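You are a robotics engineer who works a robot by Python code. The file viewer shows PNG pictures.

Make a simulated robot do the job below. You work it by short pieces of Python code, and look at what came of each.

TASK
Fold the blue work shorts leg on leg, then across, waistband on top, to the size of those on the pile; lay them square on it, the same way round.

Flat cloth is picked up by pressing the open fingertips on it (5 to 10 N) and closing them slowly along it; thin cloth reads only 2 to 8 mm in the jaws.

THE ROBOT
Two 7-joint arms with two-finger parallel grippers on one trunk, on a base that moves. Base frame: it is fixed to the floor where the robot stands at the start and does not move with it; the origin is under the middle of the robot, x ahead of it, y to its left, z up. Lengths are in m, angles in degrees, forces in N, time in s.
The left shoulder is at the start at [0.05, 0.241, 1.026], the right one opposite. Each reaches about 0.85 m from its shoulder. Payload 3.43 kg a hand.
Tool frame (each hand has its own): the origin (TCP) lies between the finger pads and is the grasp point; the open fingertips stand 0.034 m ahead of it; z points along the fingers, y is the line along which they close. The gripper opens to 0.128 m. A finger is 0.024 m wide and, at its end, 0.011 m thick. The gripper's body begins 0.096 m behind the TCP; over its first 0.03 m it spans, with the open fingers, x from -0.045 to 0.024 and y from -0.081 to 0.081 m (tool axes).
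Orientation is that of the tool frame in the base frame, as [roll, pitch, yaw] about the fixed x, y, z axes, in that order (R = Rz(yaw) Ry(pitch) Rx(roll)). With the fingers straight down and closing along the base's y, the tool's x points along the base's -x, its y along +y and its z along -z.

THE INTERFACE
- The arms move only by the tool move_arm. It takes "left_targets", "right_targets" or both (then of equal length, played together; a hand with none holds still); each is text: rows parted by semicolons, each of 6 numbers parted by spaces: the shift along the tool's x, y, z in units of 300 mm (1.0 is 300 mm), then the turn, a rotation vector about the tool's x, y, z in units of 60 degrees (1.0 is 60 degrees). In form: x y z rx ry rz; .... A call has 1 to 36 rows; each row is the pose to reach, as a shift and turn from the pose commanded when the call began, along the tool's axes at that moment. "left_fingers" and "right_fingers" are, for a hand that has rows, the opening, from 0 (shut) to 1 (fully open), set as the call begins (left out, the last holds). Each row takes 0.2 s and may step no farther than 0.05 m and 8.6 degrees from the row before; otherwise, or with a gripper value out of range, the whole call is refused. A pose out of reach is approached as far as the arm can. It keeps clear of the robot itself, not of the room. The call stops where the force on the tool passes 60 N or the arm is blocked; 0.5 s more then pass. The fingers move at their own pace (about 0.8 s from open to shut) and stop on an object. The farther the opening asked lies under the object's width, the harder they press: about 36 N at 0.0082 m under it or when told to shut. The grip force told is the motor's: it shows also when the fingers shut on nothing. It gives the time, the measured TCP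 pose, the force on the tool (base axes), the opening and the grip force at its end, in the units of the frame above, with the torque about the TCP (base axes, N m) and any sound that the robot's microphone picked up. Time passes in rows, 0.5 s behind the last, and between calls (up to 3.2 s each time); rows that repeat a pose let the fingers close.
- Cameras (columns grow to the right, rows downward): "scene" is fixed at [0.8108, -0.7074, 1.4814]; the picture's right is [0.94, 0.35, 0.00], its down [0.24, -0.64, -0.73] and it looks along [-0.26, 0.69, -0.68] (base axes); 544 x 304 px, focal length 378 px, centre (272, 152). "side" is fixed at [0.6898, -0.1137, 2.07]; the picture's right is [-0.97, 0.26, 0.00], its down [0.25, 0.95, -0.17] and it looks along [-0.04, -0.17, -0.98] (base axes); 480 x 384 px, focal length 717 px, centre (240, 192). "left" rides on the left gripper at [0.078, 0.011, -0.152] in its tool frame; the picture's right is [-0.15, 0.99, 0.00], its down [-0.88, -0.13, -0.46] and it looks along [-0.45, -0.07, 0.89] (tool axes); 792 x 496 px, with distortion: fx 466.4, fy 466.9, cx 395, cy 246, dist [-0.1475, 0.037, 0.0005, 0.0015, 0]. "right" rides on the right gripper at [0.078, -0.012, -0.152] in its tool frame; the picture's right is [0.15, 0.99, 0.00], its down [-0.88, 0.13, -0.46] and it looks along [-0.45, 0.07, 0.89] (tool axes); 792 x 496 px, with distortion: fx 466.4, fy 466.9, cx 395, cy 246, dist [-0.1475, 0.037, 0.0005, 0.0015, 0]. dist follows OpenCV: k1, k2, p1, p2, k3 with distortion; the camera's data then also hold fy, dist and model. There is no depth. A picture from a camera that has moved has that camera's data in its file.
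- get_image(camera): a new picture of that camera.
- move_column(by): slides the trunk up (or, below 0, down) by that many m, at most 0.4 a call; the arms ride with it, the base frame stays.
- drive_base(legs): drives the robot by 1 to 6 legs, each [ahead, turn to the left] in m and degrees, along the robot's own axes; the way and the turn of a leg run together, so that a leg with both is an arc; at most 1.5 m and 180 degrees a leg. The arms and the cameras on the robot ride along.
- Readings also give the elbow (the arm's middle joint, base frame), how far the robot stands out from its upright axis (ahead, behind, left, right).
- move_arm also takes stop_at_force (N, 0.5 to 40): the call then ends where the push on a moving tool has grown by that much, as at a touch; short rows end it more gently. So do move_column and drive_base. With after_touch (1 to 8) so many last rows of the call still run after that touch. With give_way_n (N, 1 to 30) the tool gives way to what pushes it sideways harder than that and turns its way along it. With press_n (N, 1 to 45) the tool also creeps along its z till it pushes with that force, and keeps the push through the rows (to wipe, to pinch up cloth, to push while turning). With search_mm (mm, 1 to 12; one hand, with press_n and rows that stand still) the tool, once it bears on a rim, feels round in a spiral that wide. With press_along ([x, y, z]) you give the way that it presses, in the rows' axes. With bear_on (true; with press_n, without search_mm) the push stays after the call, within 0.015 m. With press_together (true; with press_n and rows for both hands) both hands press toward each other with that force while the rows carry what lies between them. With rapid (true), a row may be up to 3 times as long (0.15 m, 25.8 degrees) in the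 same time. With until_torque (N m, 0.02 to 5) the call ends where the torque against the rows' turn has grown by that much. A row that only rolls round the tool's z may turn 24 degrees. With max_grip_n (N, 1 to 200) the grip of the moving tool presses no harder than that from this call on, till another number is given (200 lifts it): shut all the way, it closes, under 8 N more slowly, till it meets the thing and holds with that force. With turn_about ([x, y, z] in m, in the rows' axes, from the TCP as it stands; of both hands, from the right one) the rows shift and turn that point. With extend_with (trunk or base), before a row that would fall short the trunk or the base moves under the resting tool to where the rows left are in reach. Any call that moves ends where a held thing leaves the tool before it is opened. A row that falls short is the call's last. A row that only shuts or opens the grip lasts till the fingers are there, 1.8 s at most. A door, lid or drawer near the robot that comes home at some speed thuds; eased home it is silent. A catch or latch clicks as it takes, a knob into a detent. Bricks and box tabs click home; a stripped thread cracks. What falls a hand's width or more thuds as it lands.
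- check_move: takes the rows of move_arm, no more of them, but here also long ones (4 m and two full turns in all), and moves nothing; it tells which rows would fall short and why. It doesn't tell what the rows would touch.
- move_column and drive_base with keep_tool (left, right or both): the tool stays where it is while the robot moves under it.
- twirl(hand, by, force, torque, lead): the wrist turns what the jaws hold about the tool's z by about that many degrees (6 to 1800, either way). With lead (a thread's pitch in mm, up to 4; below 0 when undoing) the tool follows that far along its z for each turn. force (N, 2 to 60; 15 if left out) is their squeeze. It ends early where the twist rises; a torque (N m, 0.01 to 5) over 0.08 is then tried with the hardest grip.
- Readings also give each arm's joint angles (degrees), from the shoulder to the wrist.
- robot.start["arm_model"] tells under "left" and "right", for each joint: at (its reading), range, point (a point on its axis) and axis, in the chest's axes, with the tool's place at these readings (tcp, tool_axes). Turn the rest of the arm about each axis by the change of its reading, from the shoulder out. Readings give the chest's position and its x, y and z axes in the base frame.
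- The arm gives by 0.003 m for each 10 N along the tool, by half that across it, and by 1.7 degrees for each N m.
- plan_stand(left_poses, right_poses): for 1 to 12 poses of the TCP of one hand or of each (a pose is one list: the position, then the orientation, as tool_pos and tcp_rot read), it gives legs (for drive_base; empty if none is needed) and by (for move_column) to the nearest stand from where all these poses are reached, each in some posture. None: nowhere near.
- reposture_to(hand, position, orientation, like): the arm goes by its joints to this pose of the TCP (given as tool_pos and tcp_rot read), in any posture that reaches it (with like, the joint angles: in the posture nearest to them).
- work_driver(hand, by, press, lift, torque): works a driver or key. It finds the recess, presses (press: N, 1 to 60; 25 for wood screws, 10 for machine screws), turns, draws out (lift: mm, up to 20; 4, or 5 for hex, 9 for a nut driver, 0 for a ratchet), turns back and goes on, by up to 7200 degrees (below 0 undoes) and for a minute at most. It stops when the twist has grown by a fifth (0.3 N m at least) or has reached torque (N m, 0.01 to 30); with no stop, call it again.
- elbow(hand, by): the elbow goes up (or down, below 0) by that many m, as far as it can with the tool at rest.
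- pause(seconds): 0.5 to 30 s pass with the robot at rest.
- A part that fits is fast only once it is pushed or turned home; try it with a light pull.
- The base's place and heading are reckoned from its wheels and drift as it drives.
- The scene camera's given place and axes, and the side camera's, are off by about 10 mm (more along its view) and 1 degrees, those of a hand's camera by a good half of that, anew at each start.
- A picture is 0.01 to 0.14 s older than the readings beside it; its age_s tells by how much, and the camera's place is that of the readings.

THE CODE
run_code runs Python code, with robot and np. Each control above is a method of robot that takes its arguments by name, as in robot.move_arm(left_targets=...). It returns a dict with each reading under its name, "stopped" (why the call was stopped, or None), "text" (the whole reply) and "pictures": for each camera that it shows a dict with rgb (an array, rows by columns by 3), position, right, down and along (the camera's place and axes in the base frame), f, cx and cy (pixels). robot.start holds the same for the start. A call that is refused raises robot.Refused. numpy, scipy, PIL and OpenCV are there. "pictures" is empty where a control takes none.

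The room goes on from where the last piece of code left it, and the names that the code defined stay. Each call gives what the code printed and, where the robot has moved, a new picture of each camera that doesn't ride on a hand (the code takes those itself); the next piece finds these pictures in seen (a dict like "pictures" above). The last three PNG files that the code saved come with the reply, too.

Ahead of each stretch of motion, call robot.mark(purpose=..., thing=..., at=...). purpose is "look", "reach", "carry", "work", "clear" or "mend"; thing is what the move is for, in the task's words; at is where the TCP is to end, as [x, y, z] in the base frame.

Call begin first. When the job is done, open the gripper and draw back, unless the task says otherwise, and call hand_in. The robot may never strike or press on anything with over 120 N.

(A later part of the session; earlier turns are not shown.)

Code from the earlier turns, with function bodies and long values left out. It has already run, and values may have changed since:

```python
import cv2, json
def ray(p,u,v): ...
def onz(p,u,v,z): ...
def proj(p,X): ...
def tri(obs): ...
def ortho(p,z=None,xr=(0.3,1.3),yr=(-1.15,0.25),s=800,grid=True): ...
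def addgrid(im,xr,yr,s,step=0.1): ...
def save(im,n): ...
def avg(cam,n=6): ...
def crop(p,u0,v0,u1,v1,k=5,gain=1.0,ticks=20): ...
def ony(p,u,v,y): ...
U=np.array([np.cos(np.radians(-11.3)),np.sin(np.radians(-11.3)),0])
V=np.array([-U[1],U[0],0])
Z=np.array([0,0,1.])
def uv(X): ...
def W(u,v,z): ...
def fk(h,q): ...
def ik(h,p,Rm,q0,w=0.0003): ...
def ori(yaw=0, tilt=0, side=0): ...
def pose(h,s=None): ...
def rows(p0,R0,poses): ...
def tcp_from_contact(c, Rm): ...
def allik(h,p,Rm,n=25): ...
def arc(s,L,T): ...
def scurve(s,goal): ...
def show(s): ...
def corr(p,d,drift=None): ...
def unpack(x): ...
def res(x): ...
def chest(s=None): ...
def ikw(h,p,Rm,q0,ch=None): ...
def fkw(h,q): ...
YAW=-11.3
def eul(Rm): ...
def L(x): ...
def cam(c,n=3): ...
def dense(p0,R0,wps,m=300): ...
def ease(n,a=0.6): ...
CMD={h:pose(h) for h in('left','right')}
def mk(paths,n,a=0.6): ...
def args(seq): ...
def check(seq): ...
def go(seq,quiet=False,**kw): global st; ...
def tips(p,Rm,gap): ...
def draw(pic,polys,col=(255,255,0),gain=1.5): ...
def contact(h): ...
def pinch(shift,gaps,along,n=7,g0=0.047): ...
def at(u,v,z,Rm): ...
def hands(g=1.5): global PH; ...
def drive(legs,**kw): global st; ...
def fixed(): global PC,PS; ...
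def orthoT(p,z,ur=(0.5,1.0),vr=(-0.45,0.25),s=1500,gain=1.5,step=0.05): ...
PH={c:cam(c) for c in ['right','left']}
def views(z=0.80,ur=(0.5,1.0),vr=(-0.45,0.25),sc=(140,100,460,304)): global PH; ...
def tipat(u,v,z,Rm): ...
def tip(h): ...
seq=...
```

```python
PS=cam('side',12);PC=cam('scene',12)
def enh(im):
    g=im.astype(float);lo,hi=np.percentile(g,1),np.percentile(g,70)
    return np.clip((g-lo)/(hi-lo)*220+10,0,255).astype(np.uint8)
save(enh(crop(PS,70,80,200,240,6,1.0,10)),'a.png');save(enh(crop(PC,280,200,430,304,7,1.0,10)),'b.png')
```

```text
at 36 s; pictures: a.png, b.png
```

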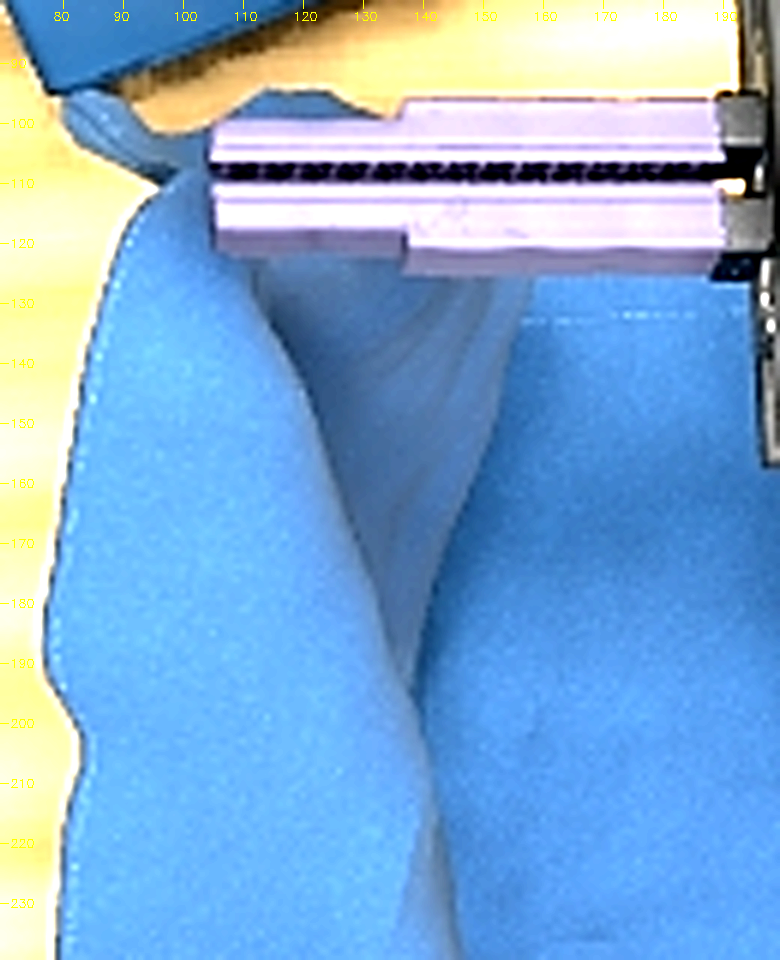

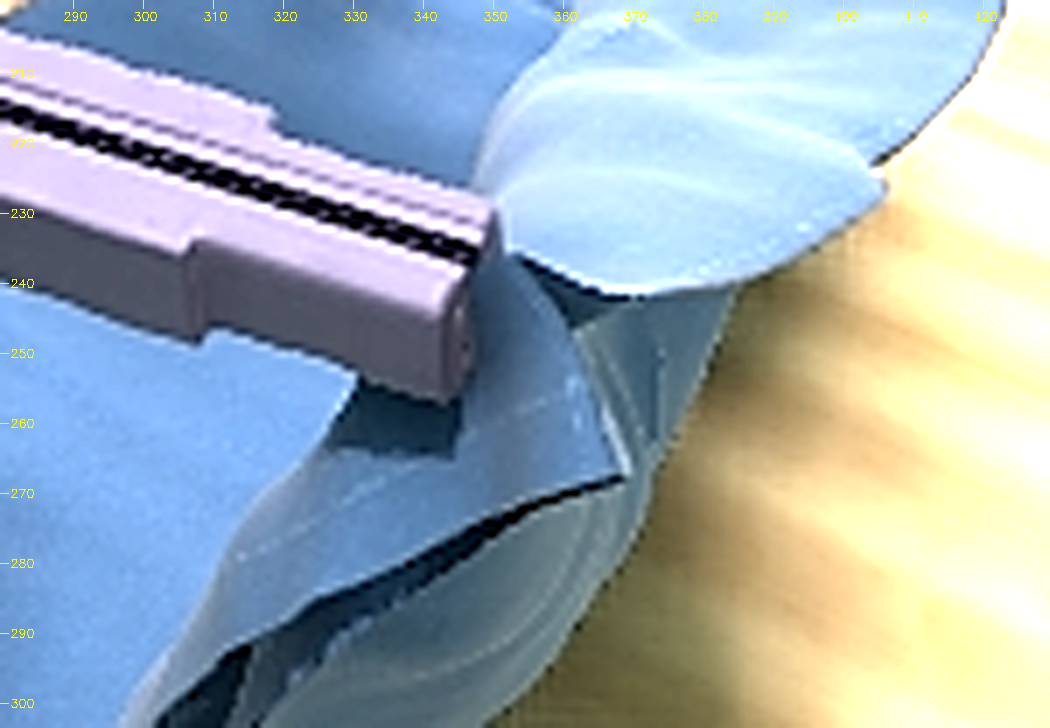

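```python
wr=[tipat(0.93,-0.275,1.08,ori(YAW,98)),tipat(0.948,-0.275,1.042,ori(YAW,94))]
wl=[tipat(0.905,0.078,0.958,ori(YAW,95)),tipat(0.912,0.078,0.935,ori(YAW,92))]
s1=mk({'left':wl,'right':wr},6,0.5)
seq={'left':list(s1['left']),'right':list(s1['right'])}
for s in ease(13,0.5):
    ph=np.radians(11-53*s);pl=np.radians(7-48*s)
    seq['right'].append(tipat(0.899+0.258*np.sin(ph),-0.276,0.789+0.258*np.cos(ph),ori(YAW,94-9*s)))
    seq['left'].append(tipat(0.893+0.150*np.sin(pl),0.077,0.786+0.150*np.cos(pl),ori(YAW,92-8*s)))
check(seq)
robot.mark(purpose='work',thing='blue work shorts, leg on leg',at=L(seq['right'][-1][0]))
go(seq);print(tip('left'),tip('right'));views()
```

```text
every row is in reach
stopped None | time_s 40.8 | robot x, y, heading [0.1333, -0.108, -8.9] | chest position [0.1328, -0.1082, 1.0248] | stands out [0.65, 0.28, 0.47, 0.56] | 
left uvz [0.7625 0.0774 0.9135] rot [178.8, 83.9, 167.5] F [3.2, 3.6, -4.7] gap 0.0028 grip 11.5 q [104.5, 33.4, -123.9, 116.0, -0.8, -75.4, 117.6] elb [0.448  0.3302 1.081 ]
right uvz [ 0.6948 -0.2759  0.9944] rot [-179.1, 85.1, 169.5] F [1.1, 0.7, -1.8] gap 0.0036 grip 36.4 q [98.5, 59.0, -101.6, 138.7, 3.7, -81.1, 95.4] elb [ 0.3959 -0.5674  1.047 ]
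["left joints allow a turn about the tool's z of: [310.0, -160.0]", "right joints allow a turn about the tool's z of: [180.0, -300.0]"]
[0.795  0.0774 0.898 ] [ 0.7277 -0.276   0.9795]
at 41 s; pictures: scene, side, a.png, b.png, c.png
```

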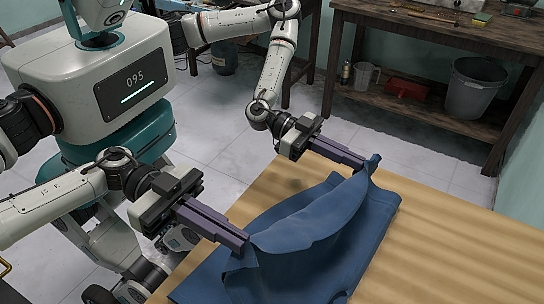

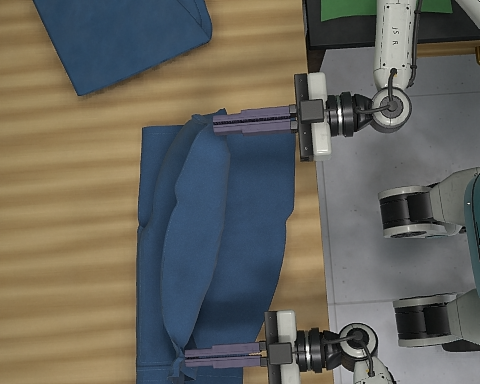

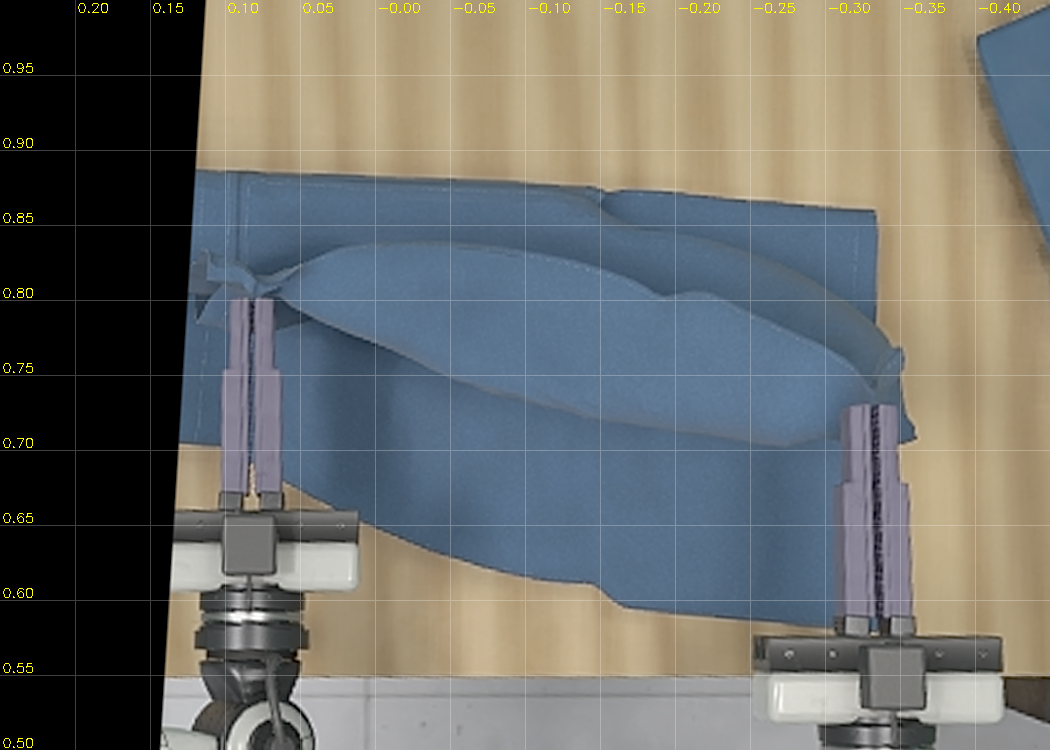

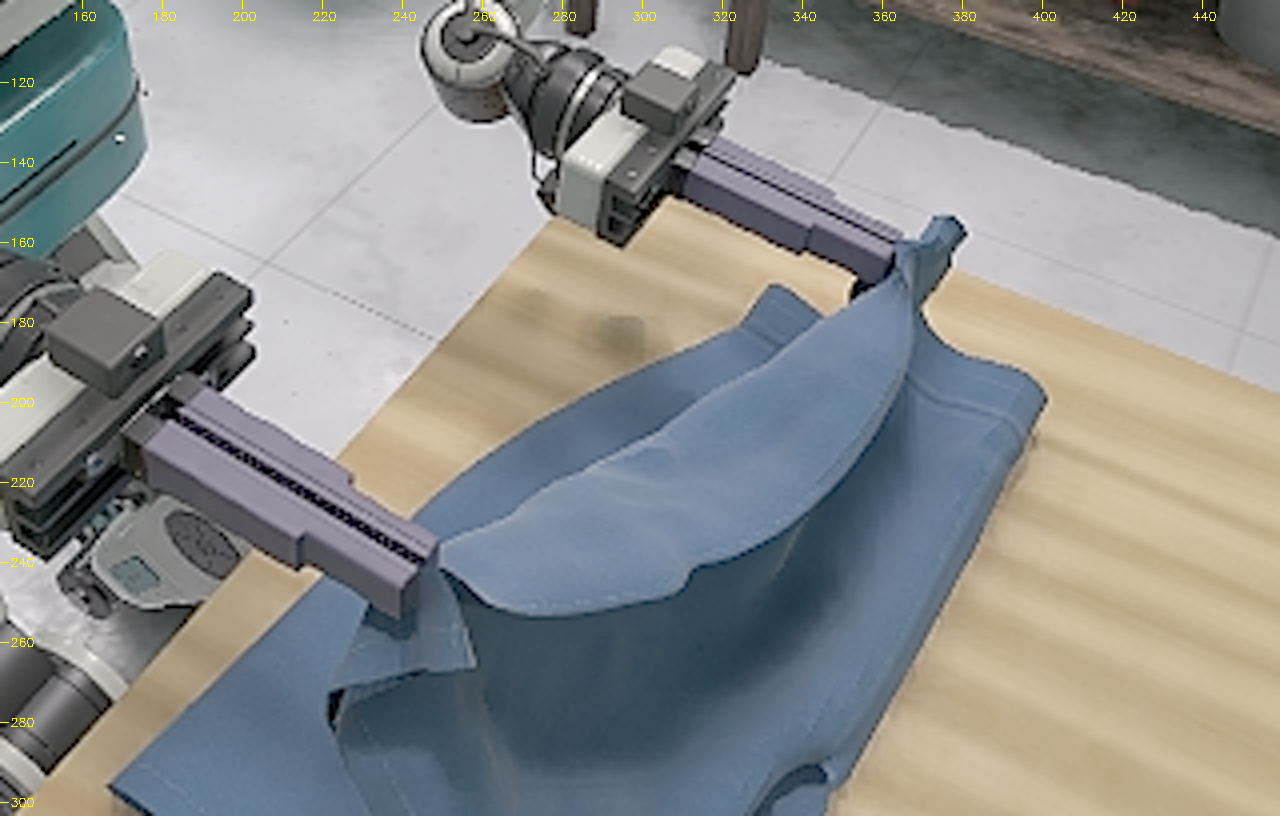

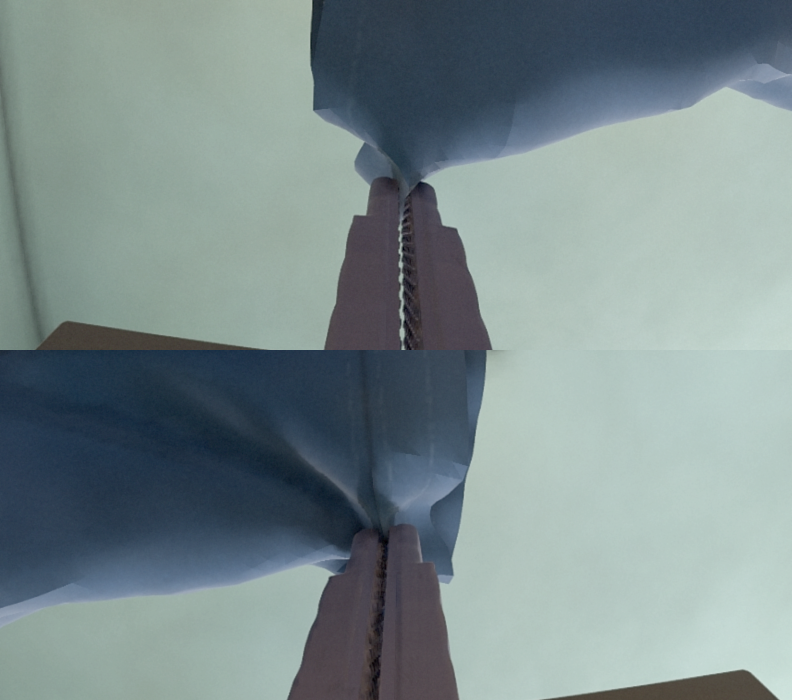

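```python
wr=[tipat(0.80,-0.276,1.035,ori(YAW,85)),tipat(0.91,-0.276,1.06,ori(YAW,85)),tipat(1.0,-0.276,1.04,ori(YAW,85)),tipat(1.005,-0.276,0.985,ori(YAW,85))]
wl=[tipat(0.835,0.077,0.925,ori(YAW,84)),tipat(0.89,0.077,0.94,ori(YAW,84)),tipat(0.935,0.077,0.93,ori(YAW,84)),tipat(0.938,0.075,0.915,ori(YAW,84))]
seq=mk({'left':wl,'right':wr},14,0.5)
check(seq)
robot.mark(purpose='mend',thing='blue work shorts, leg on leg',at=L(seq['right'][-1][0]))
go(seq);print(tip('left'),tip('right'));views(ur=(0.6,1.1))
```

```text
every row is in reach
stopped None | time_s 44.6 | robot x, y, heading [0.1333, -0.108, -8.9] | chest position [0.1327, -0.1081, 1.0255] | stands out [0.85, 0.28, 0.42, 0.45] | 
left uvz [0.9062 0.0748 0.9294] rot [178.6, 83.9, 167.2] F [1.5, 4.4, -2.8] gap 0.0028 grip 11.4 q [100.5, 22.1, -120.1, 80.0, 3.6, -50.9, 115.2] elb [0.4784 0.2751 1.069 ]
right uvz [ 0.9729 -0.2755  0.9982] rot [179.8, 85.0, 168.5] F [1.2, 0.7, -1.5] gap 0.0036 grip 35.7 q [92.9, 30.6, -96.7, 67.7, 7.5, -39.0, 90.0] elb [ 0.4926 -0.4492  1.037 ]
["left joints allow a turn about the tool's z of: [310.0, -170.0]", "right joints allow a turn about the tool's z of: [190.0, -300.0]"]
[0.9387 0.0748 0.9139] [ 1.0058 -0.2755  0.9833]
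at 45 s; pictures: scene, side, a.png, b.png, c.png
```

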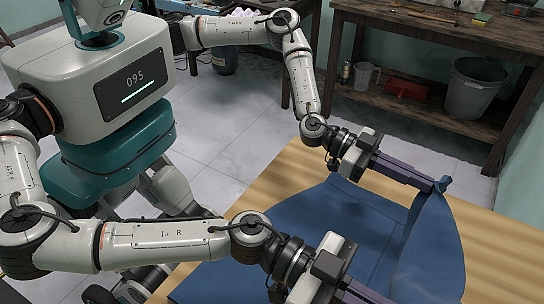

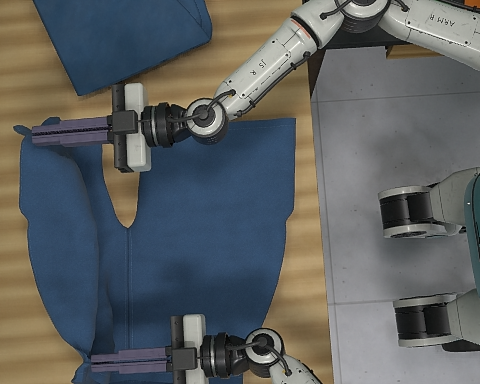

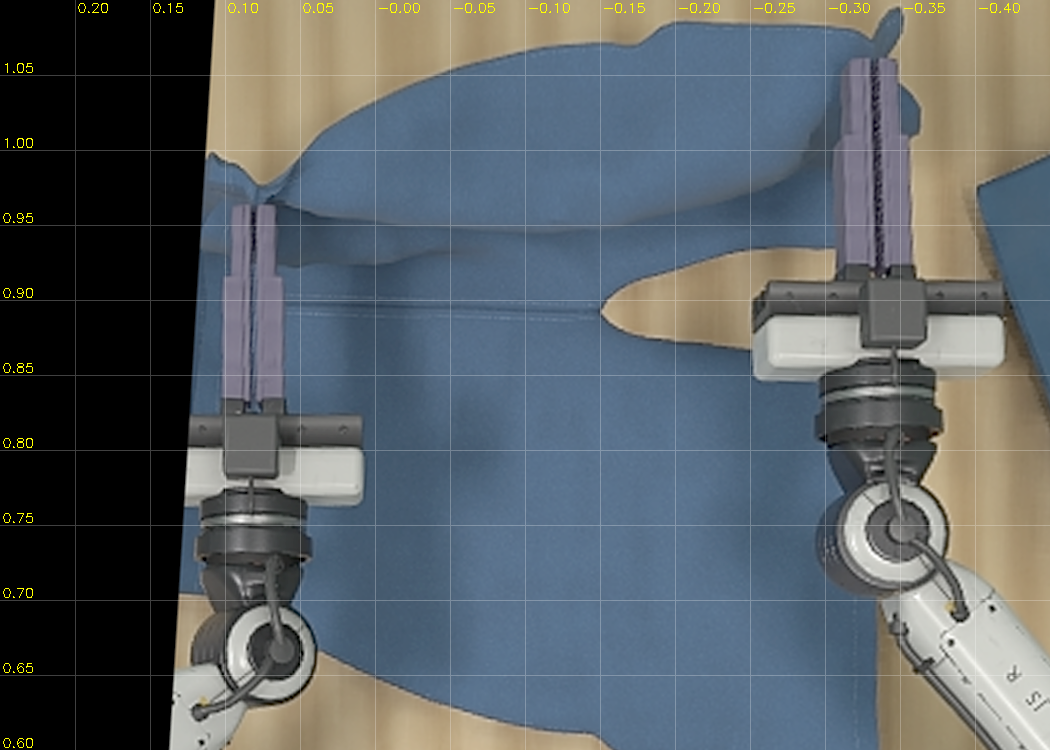

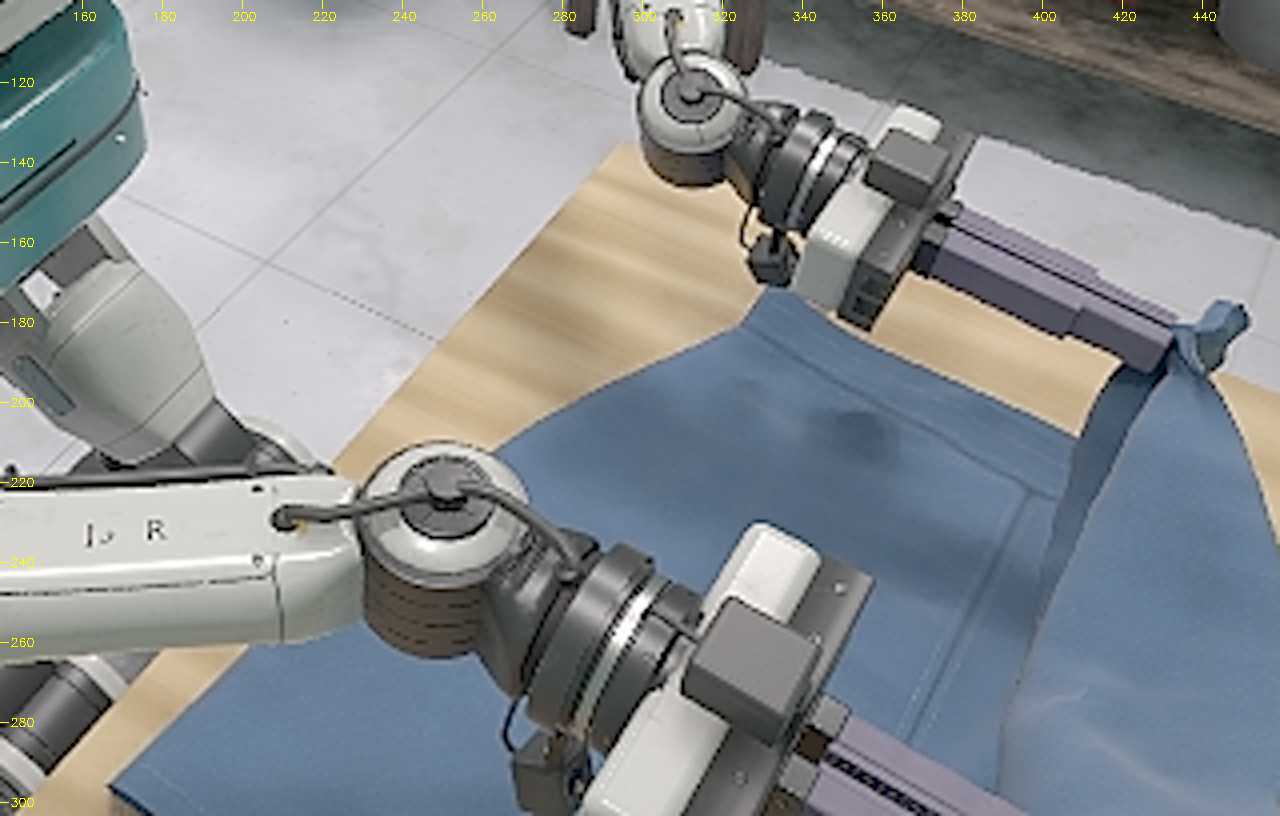

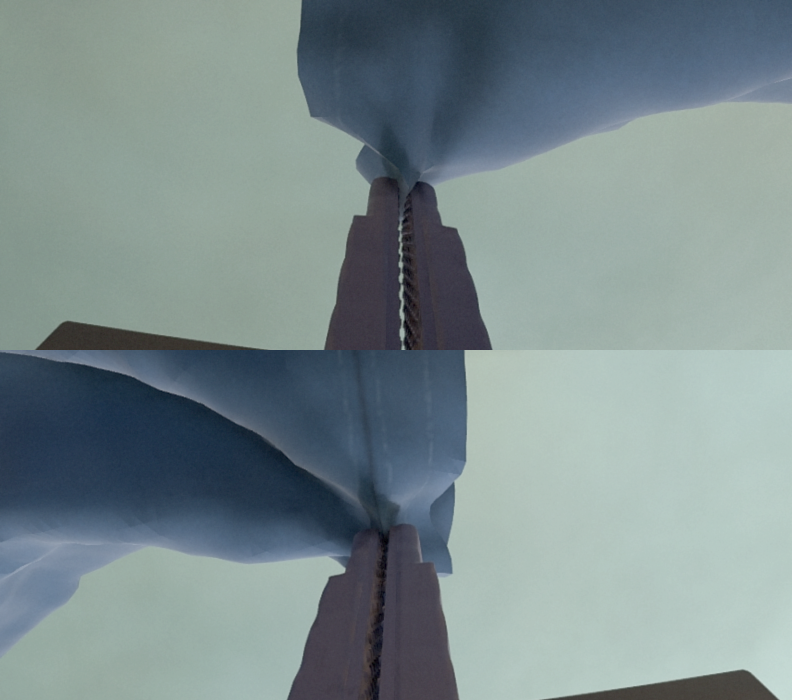

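```python
wr=[tipat(0.93,-0.276,0.972,ori(YAW,85)),tipat(0.80,-0.276,0.965,ori(YAW,85)),tipat(0.722,-0.276,0.952,ori(YAW,83))]
wl=[tipat(0.90,0.077,0.912,ori(YAW,84)),tipat(0.835,0.077,0.905,ori(YAW,83)),tipat(0.793,0.077,0.888,ori(YAW,80))]
seq=mk({'left':wl,'right':wr},15,0.5)
check(seq)
robot.mark(purpose='work',thing='blue work shorts, leg on leg',at=L(seq['right'][-1][0]))
go(seq);print(tip('left'),tip('right'));views()
```

```text
every row is in reach
stopped None | time_s 48.5 | robot x, y, heading [0.1333, -0.108, -8.9] | chest position [0.1328, -0.1081, 1.0263] | stands out [0.65, 0.28, 0.47, 0.56] | 
left uvz [0.7624 0.0767 0.9047] rot [-178.8, 79.9, 170.1] F [3.9, 3.1, -3.8] gap 0.0028 grip 11.7 q [104.6, 33.6, -122.8, 115.8, 3.7, -73.4, 115.9] elb [0.447 0.33  1.083]
right uvz [ 0.6906 -0.2766  0.9672] rot [-178.9, 82.8, 169.9] F [1.7, 0.3, -2.2] gap 0.0036 grip 35.7 q [91.5, 59.7, -98.9, 139.1, 1.1, -81.1, 94.4] elb [ 0.3943 -0.5698  1.028 ]
["left joints allow a turn about the tool's z of: [310.0, -160.0]", "right joints allow a turn about the tool's z of: [170.0, -300.0]"]
[0.7937 0.0767 0.8869] [ 0.7228 -0.2766  0.951 ]
at 49 s; pictures: scene, side, a.png, b.png, c.png
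```

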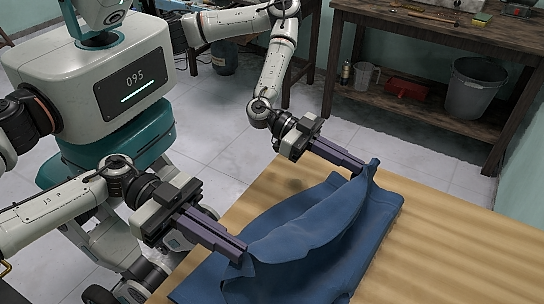

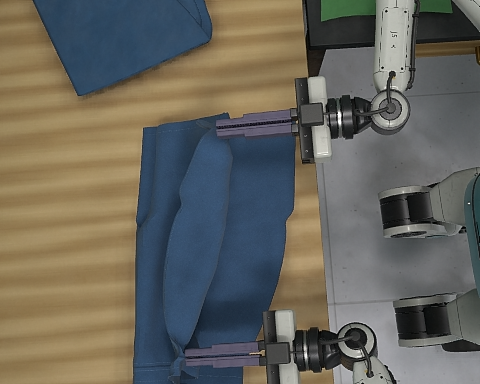

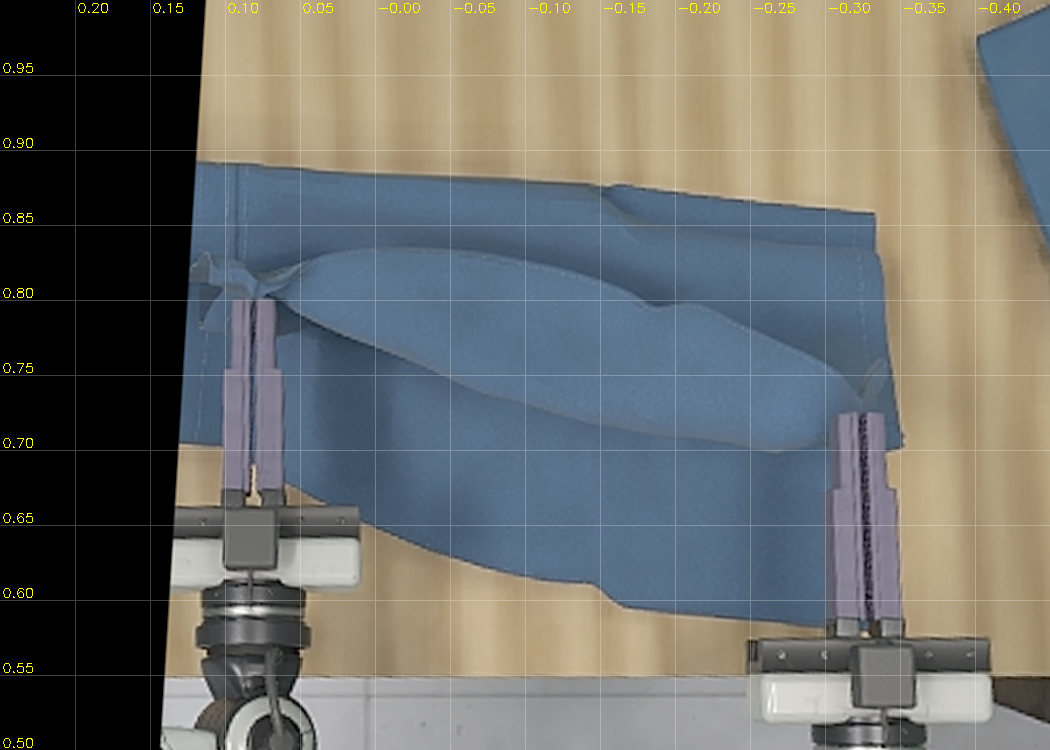

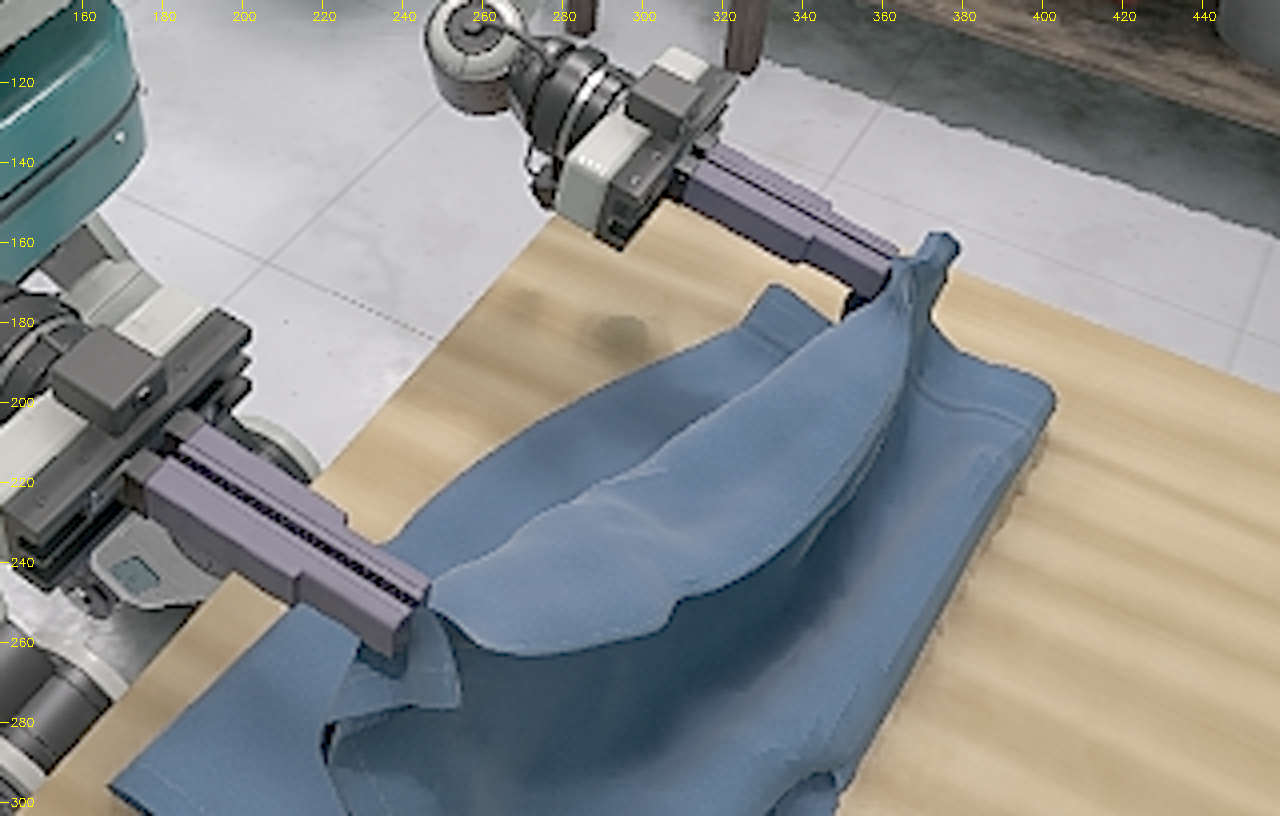

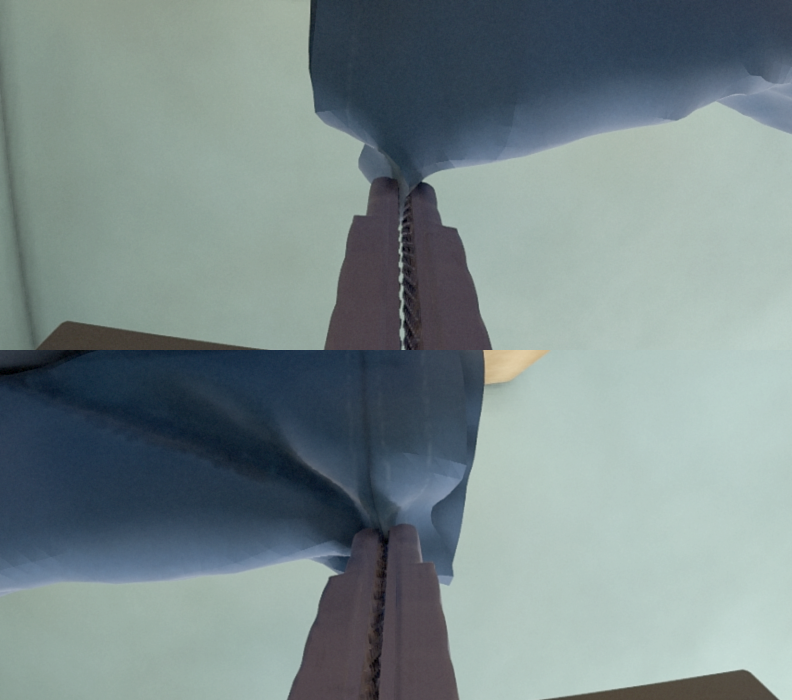

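```python
def px_from_ortho(p,u,v,z): return proj(p,W(u,v,z))[0]
a=px_from_ortho(PS,0.796,-0.187,0.80);print(a)
X,e=tri([(PS,*a),(PC,307.5,251)]);print(uv(X),e)
save(enh(crop(PS,120,100,260,384,4,1.0,10)),'a.png')
for h in('left','right'): print(h,tip(h))
print(np.linalg.norm(tip('left')-tip('right')))
```

```text
[180.5269 203.9878]
[ 0.789  -0.1712  0.8944] [array([-0.2,  0.1]), array([-0.2, -0. ])]
left [0.7937 0.0767 0.8869]
right [ 0.7228 -0.2766  0.951 ]
0.3660438748029676
at 49 s; pictures: a.png
```

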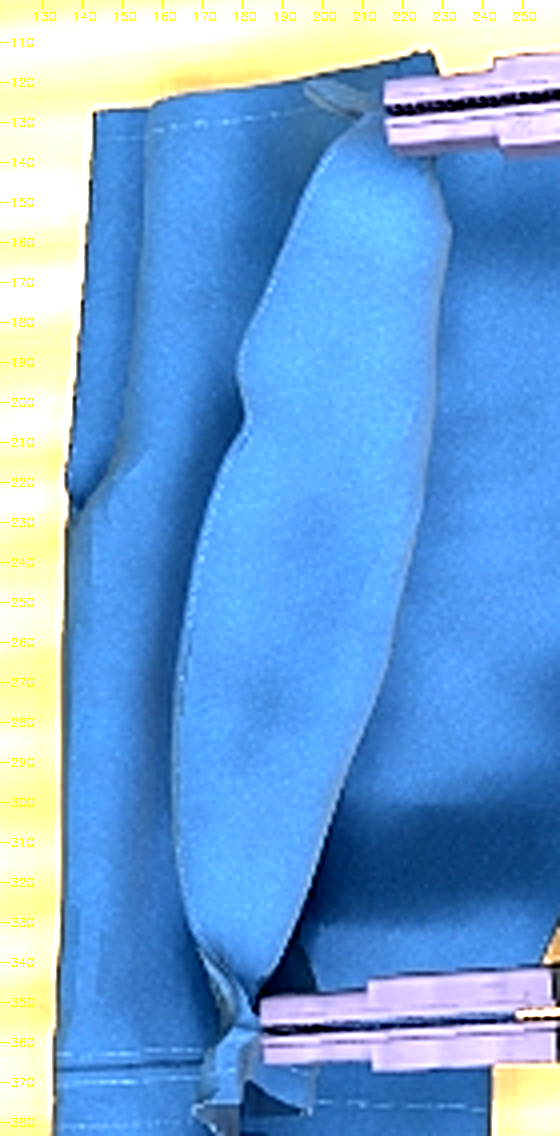

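```python
seq=mk({'left':[tipat(0.782,0.082,0.873,ori(YAW,76))],'right':[tipat(0.692,-0.287,0.915,ori(YAW,76))]},5,0.6)
check(seq)
robot.mark(purpose='work',thing='blue work shorts, leg on leg',at=L(seq['right'][-1][0]))
go(seq);print(tip('left'),tip('right'));views()
```

```text
every row is in reach
stopped None | time_s 50.4 | robot x, y, heading [0.1333, -0.108, -8.9] | chest position [0.1329, -0.1082, 1.0256] | stands out [0.64, 0.28, 0.47, 0.57] | 
left uvz [0.7531 0.0816 0.8916] rot [179.7, 75.8, 168.5] F [2.6, 2.8, -3.0] gap 0.0028 grip 11.4 q [106.1, 34.6, -123.9, 117.6, 7.8, -71.7, 114.8] elb [0.4429 0.3353 1.088 ]
right uvz [ 0.663  -0.2871  0.9335] rot [179.2, 75.8, 168.0] F [0.8, 1.6, -1.4] gap 0.0036 grip 36.1 q [91.3, 63.3, -100.6, 143.7, 6.2, -81.7, 94.4] elb [ 0.3782 -0.5812  1.025 ]
["left joints allow a turn about the tool's z of: [310.0, -170.0]", "right joints allow a turn about the tool's z of: [170.0, -290.0]"]
[0.7831 0.0817 0.8716] [ 0.693  -0.2869  0.9135]
at 51 s; pictures: scene, side, a.png, b.png, c.png
```

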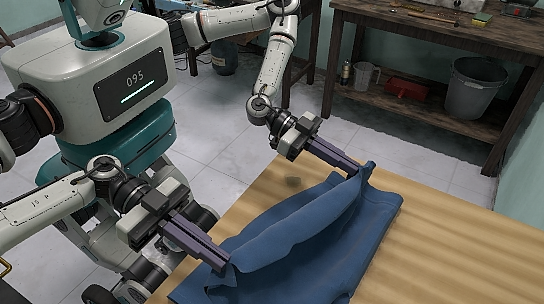

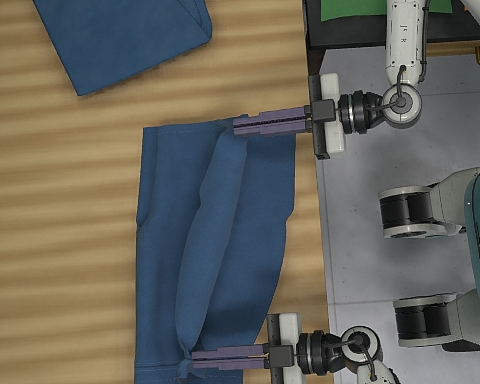

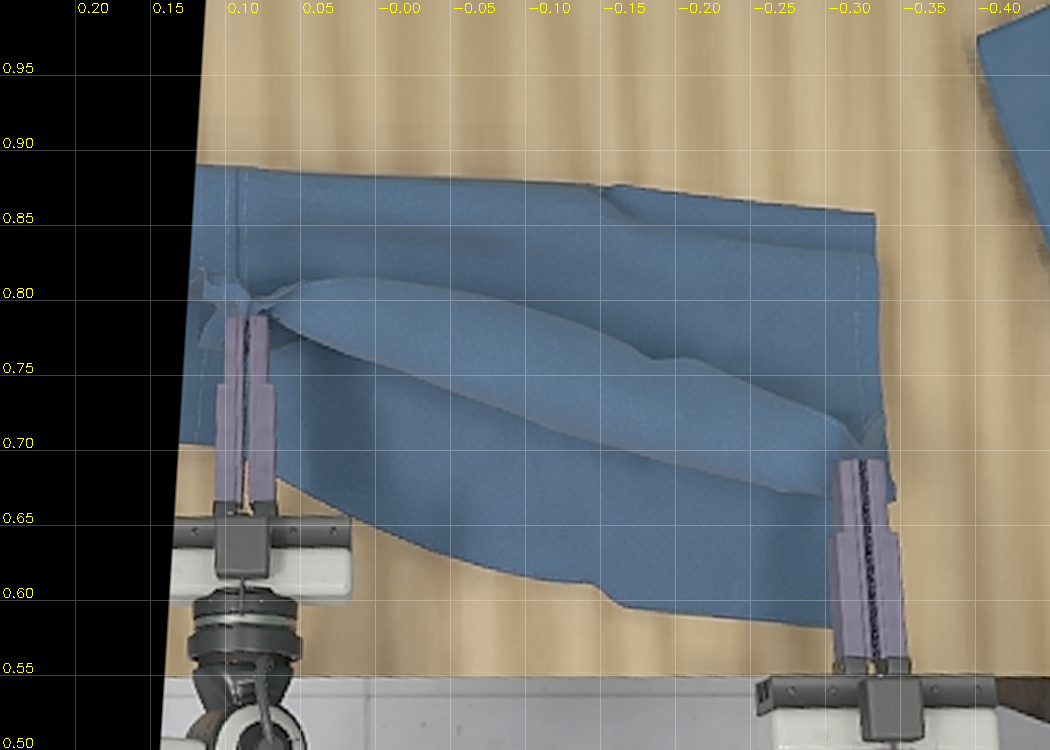

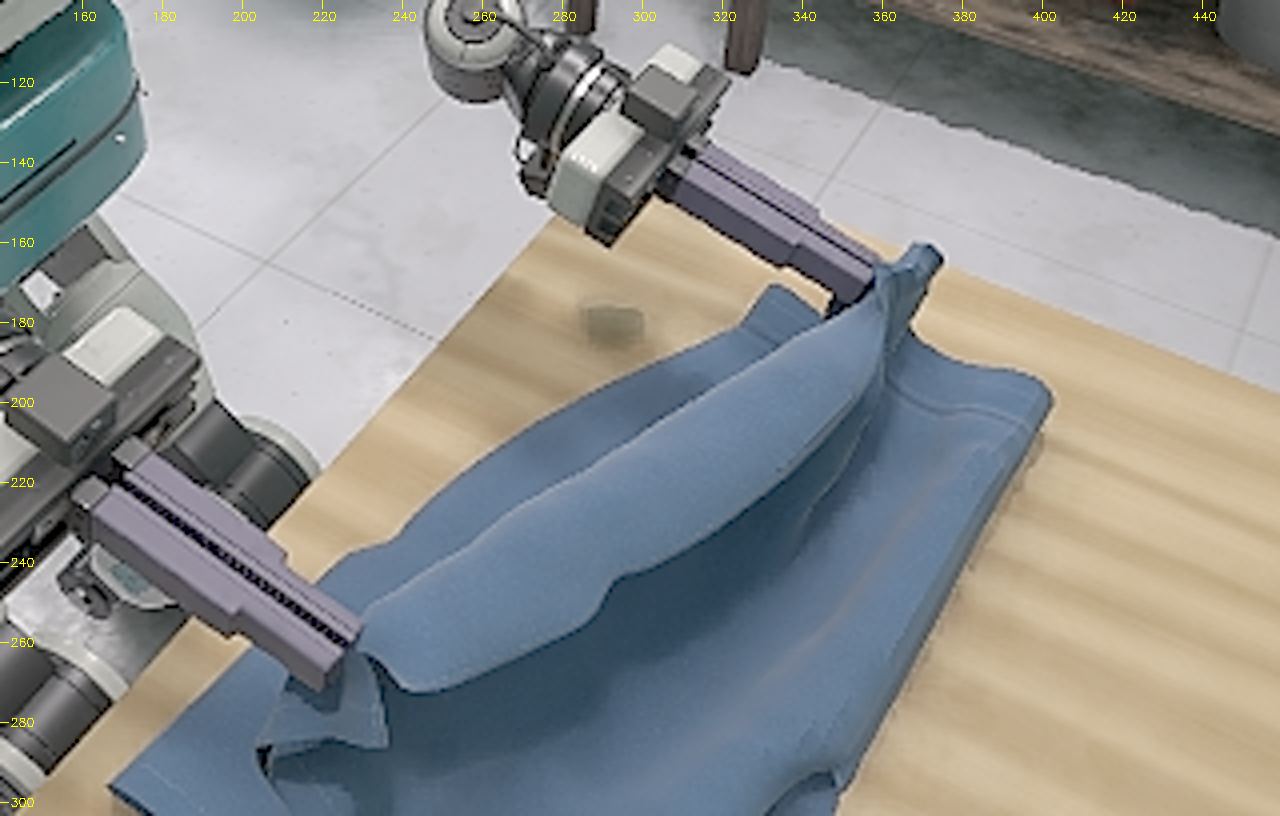

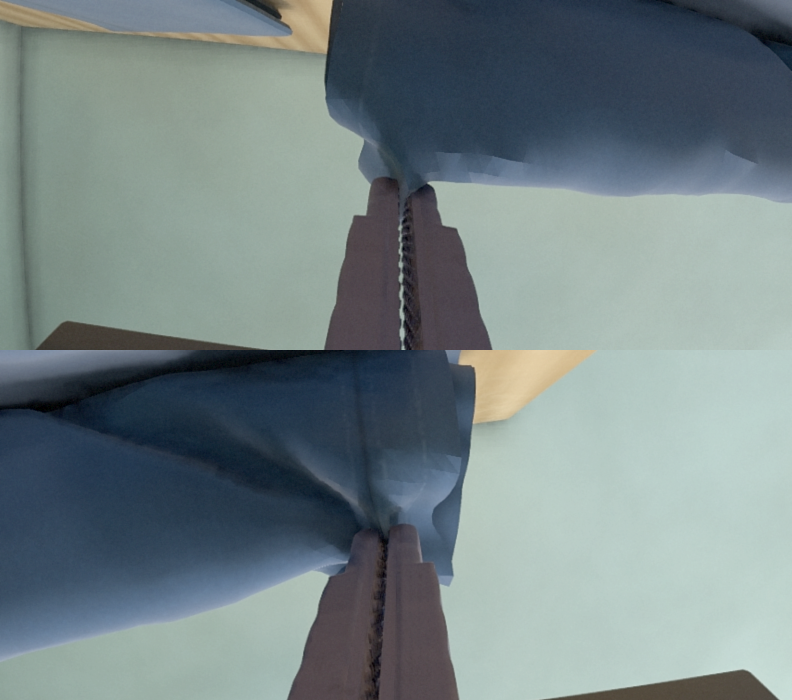

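```python
seq=mk({'left':[tipat(0.757,0.081,0.828,ori(YAW,60))],'right':[tipat(0.655,-0.286,0.875,ori(YAW,60)),tipat(0.628,-0.283,0.83,ori(YAW,48))]},8,0.6)
check(seq)
robot.mark(purpose='work',thing='blue work shorts, leg on leg',at=L(seq['right'][-1][0]))
go(seq);print(tip('left'),tip('right'));views()
```

```text
right hand would fall short: row 2, 3, 4, 5, 6 (row 2: joint 4 at its end (1 is at the shoulder); short by 0.01 m and 3.0 degrees; another posture of the arm reaches the last pose; with extend_with the robot looks for a place from which the rows are in reach)
stopped None | time_s 51.2 | robot x, y, heading [0.1333, -0.108, -8.9] | chest position [0.1328, -0.1081, 1.0255] | stands out [0.64, 0.28, 0.48, 0.57] | 
left uvz [0.7493 0.0813 0.8852] rot [-179.9, 73.1, 168.8] F [2.7, 2.5, -2.3] gap 0.0028 grip 11.7 q [106.5, 34.9, -123.4, 117.9, 10.9, -70.6, 113.5] elb [0.4415 0.337  1.09  ]
right uvz [ 0.6612 -0.2869  0.9311] rot [-180.0, 73.6, 168.7] F [2.1, 0.4, -2.0] gap 0.0036 grip 35.8 q [92.1, 63.3, -99.7, 143.8, 10.0, -81.6, 93.2] elb [ 0.3782 -0.5812  1.028 ]
['right hand out of reach, approached as far as the arm can: row 2 (row 2: joint 4 at its end (1 is at the shoulder); short by 0.01 m and 3.0 degrees)', "left joints allow a turn about the tool's z of: [310.0, -170.0]", "right joints allow a turn about the tool's z of: [170.0, -290.0]"]
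[0.7783 0.0813 0.8638] [ 0.6905 -0.2869  0.91  ]
at 52 s; pictures: scene, side, a.png, b.png, c.png
```

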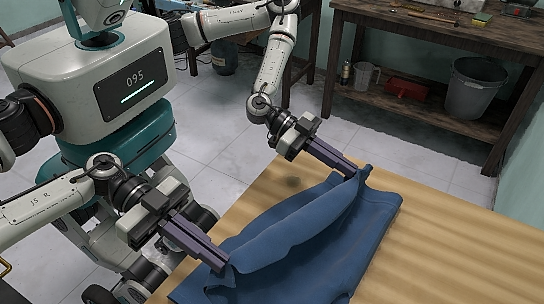

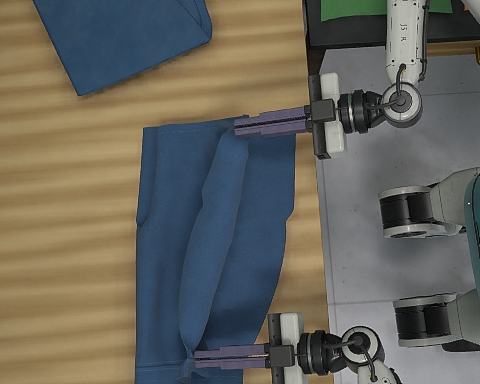

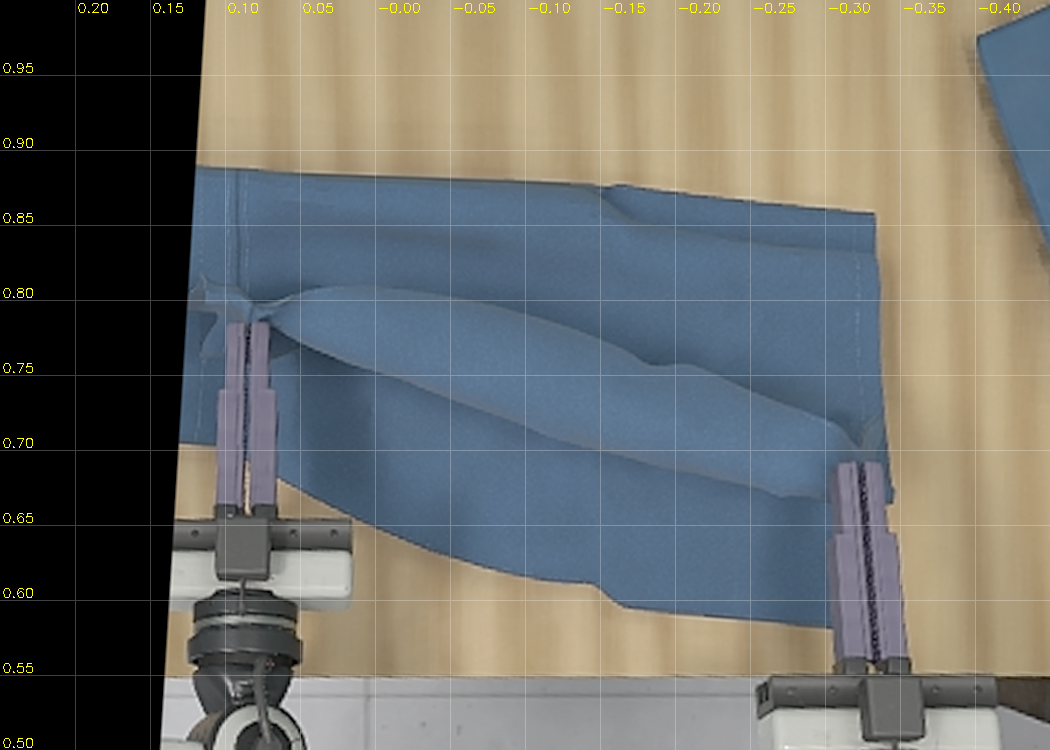

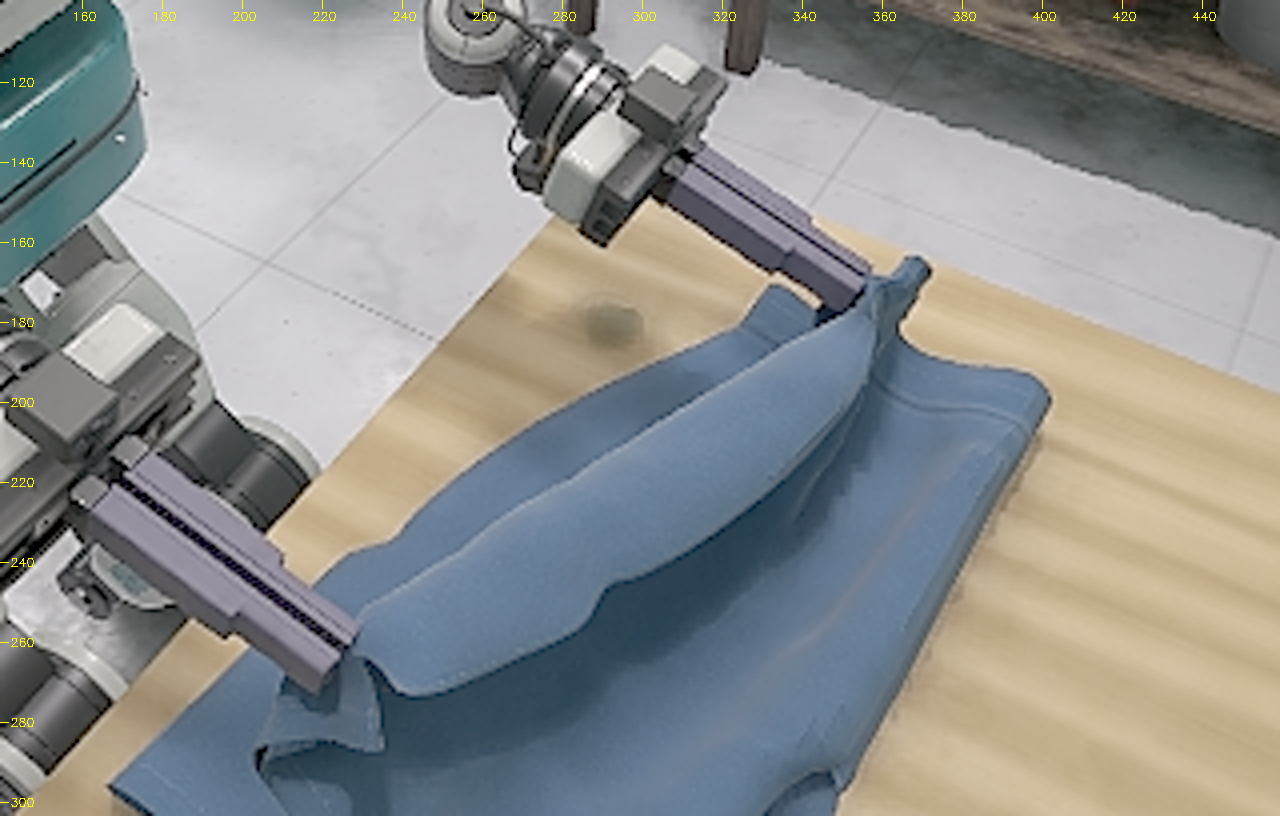

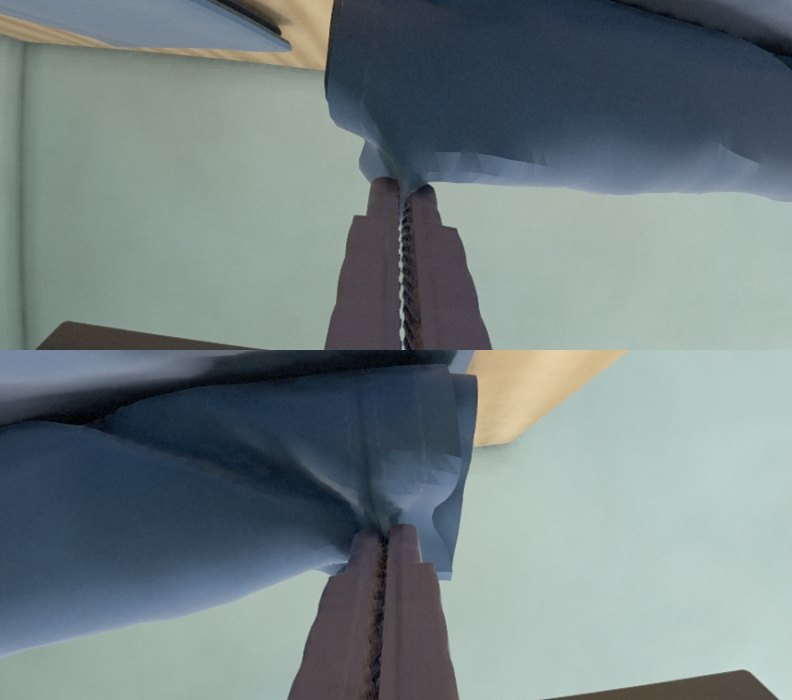

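```python
for h in CMD: CMD[h]=pose(h)
def ok(seq):
    t=robot.check_move(**args(seq))['text']
    if 'every row is in reach' not in t: print('CHECK:',t[:900]);return False
    return True
seq=mk({'left':[tipat(0.757,0.081,0.828,ori(YAW,60))],'right':[tipat(0.662,-0.286,0.872,ori(YAW,53)),tipat(0.628,-0.283,0.83,ori(YAW,40))]},8,0.5)
if ok(seq):
    robot.mark(purpose='work',thing='blue work shorts, leg on leg',at=L(seq['right'][-1][0]))
    go(seq);print(tip('left'),tip('right'));views()
```

```text
stopped None | time_s 53.5 | robot x, y, heading [0.1333, -0.108, -8.9] | chest position [0.1328, -0.1081, 1.0254] | stands out [0.62, 0.28, 0.48, 0.56] | 
left uvz [0.733  0.0814 0.8555] rot [179.6, 59.6, 168.3] F [1.8, 1.5, -2.3] gap 0.0028 grip 11.7 q [110.0, 34.8, -123.2, 117.5, 28.5, -64.3, 106.4] elb [0.4366 0.3361 1.106 ]
right uvz [ 0.6148 -0.2826  0.8633] rot [179.9, 40.0, 168.7] F [3.6, 2.9, -0.7] gap 0.0036 grip 36.1 q [98.3, 61.1, -94.5, 138.2, 55.2, -82.1, 82.4] elb [ 0.387  -0.5743  1.048 ]
["left joints allow a turn about the tool's z of: [300.0, -170.0]", "right joints allow a turn about the tool's z of: [90.0, -270.0]"]
[0.7562 0.0815 0.8279] [ 0.6275 -0.2826  0.8295]
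at 54 s; pictures: scene, side, a.png, b.png, c.png
```

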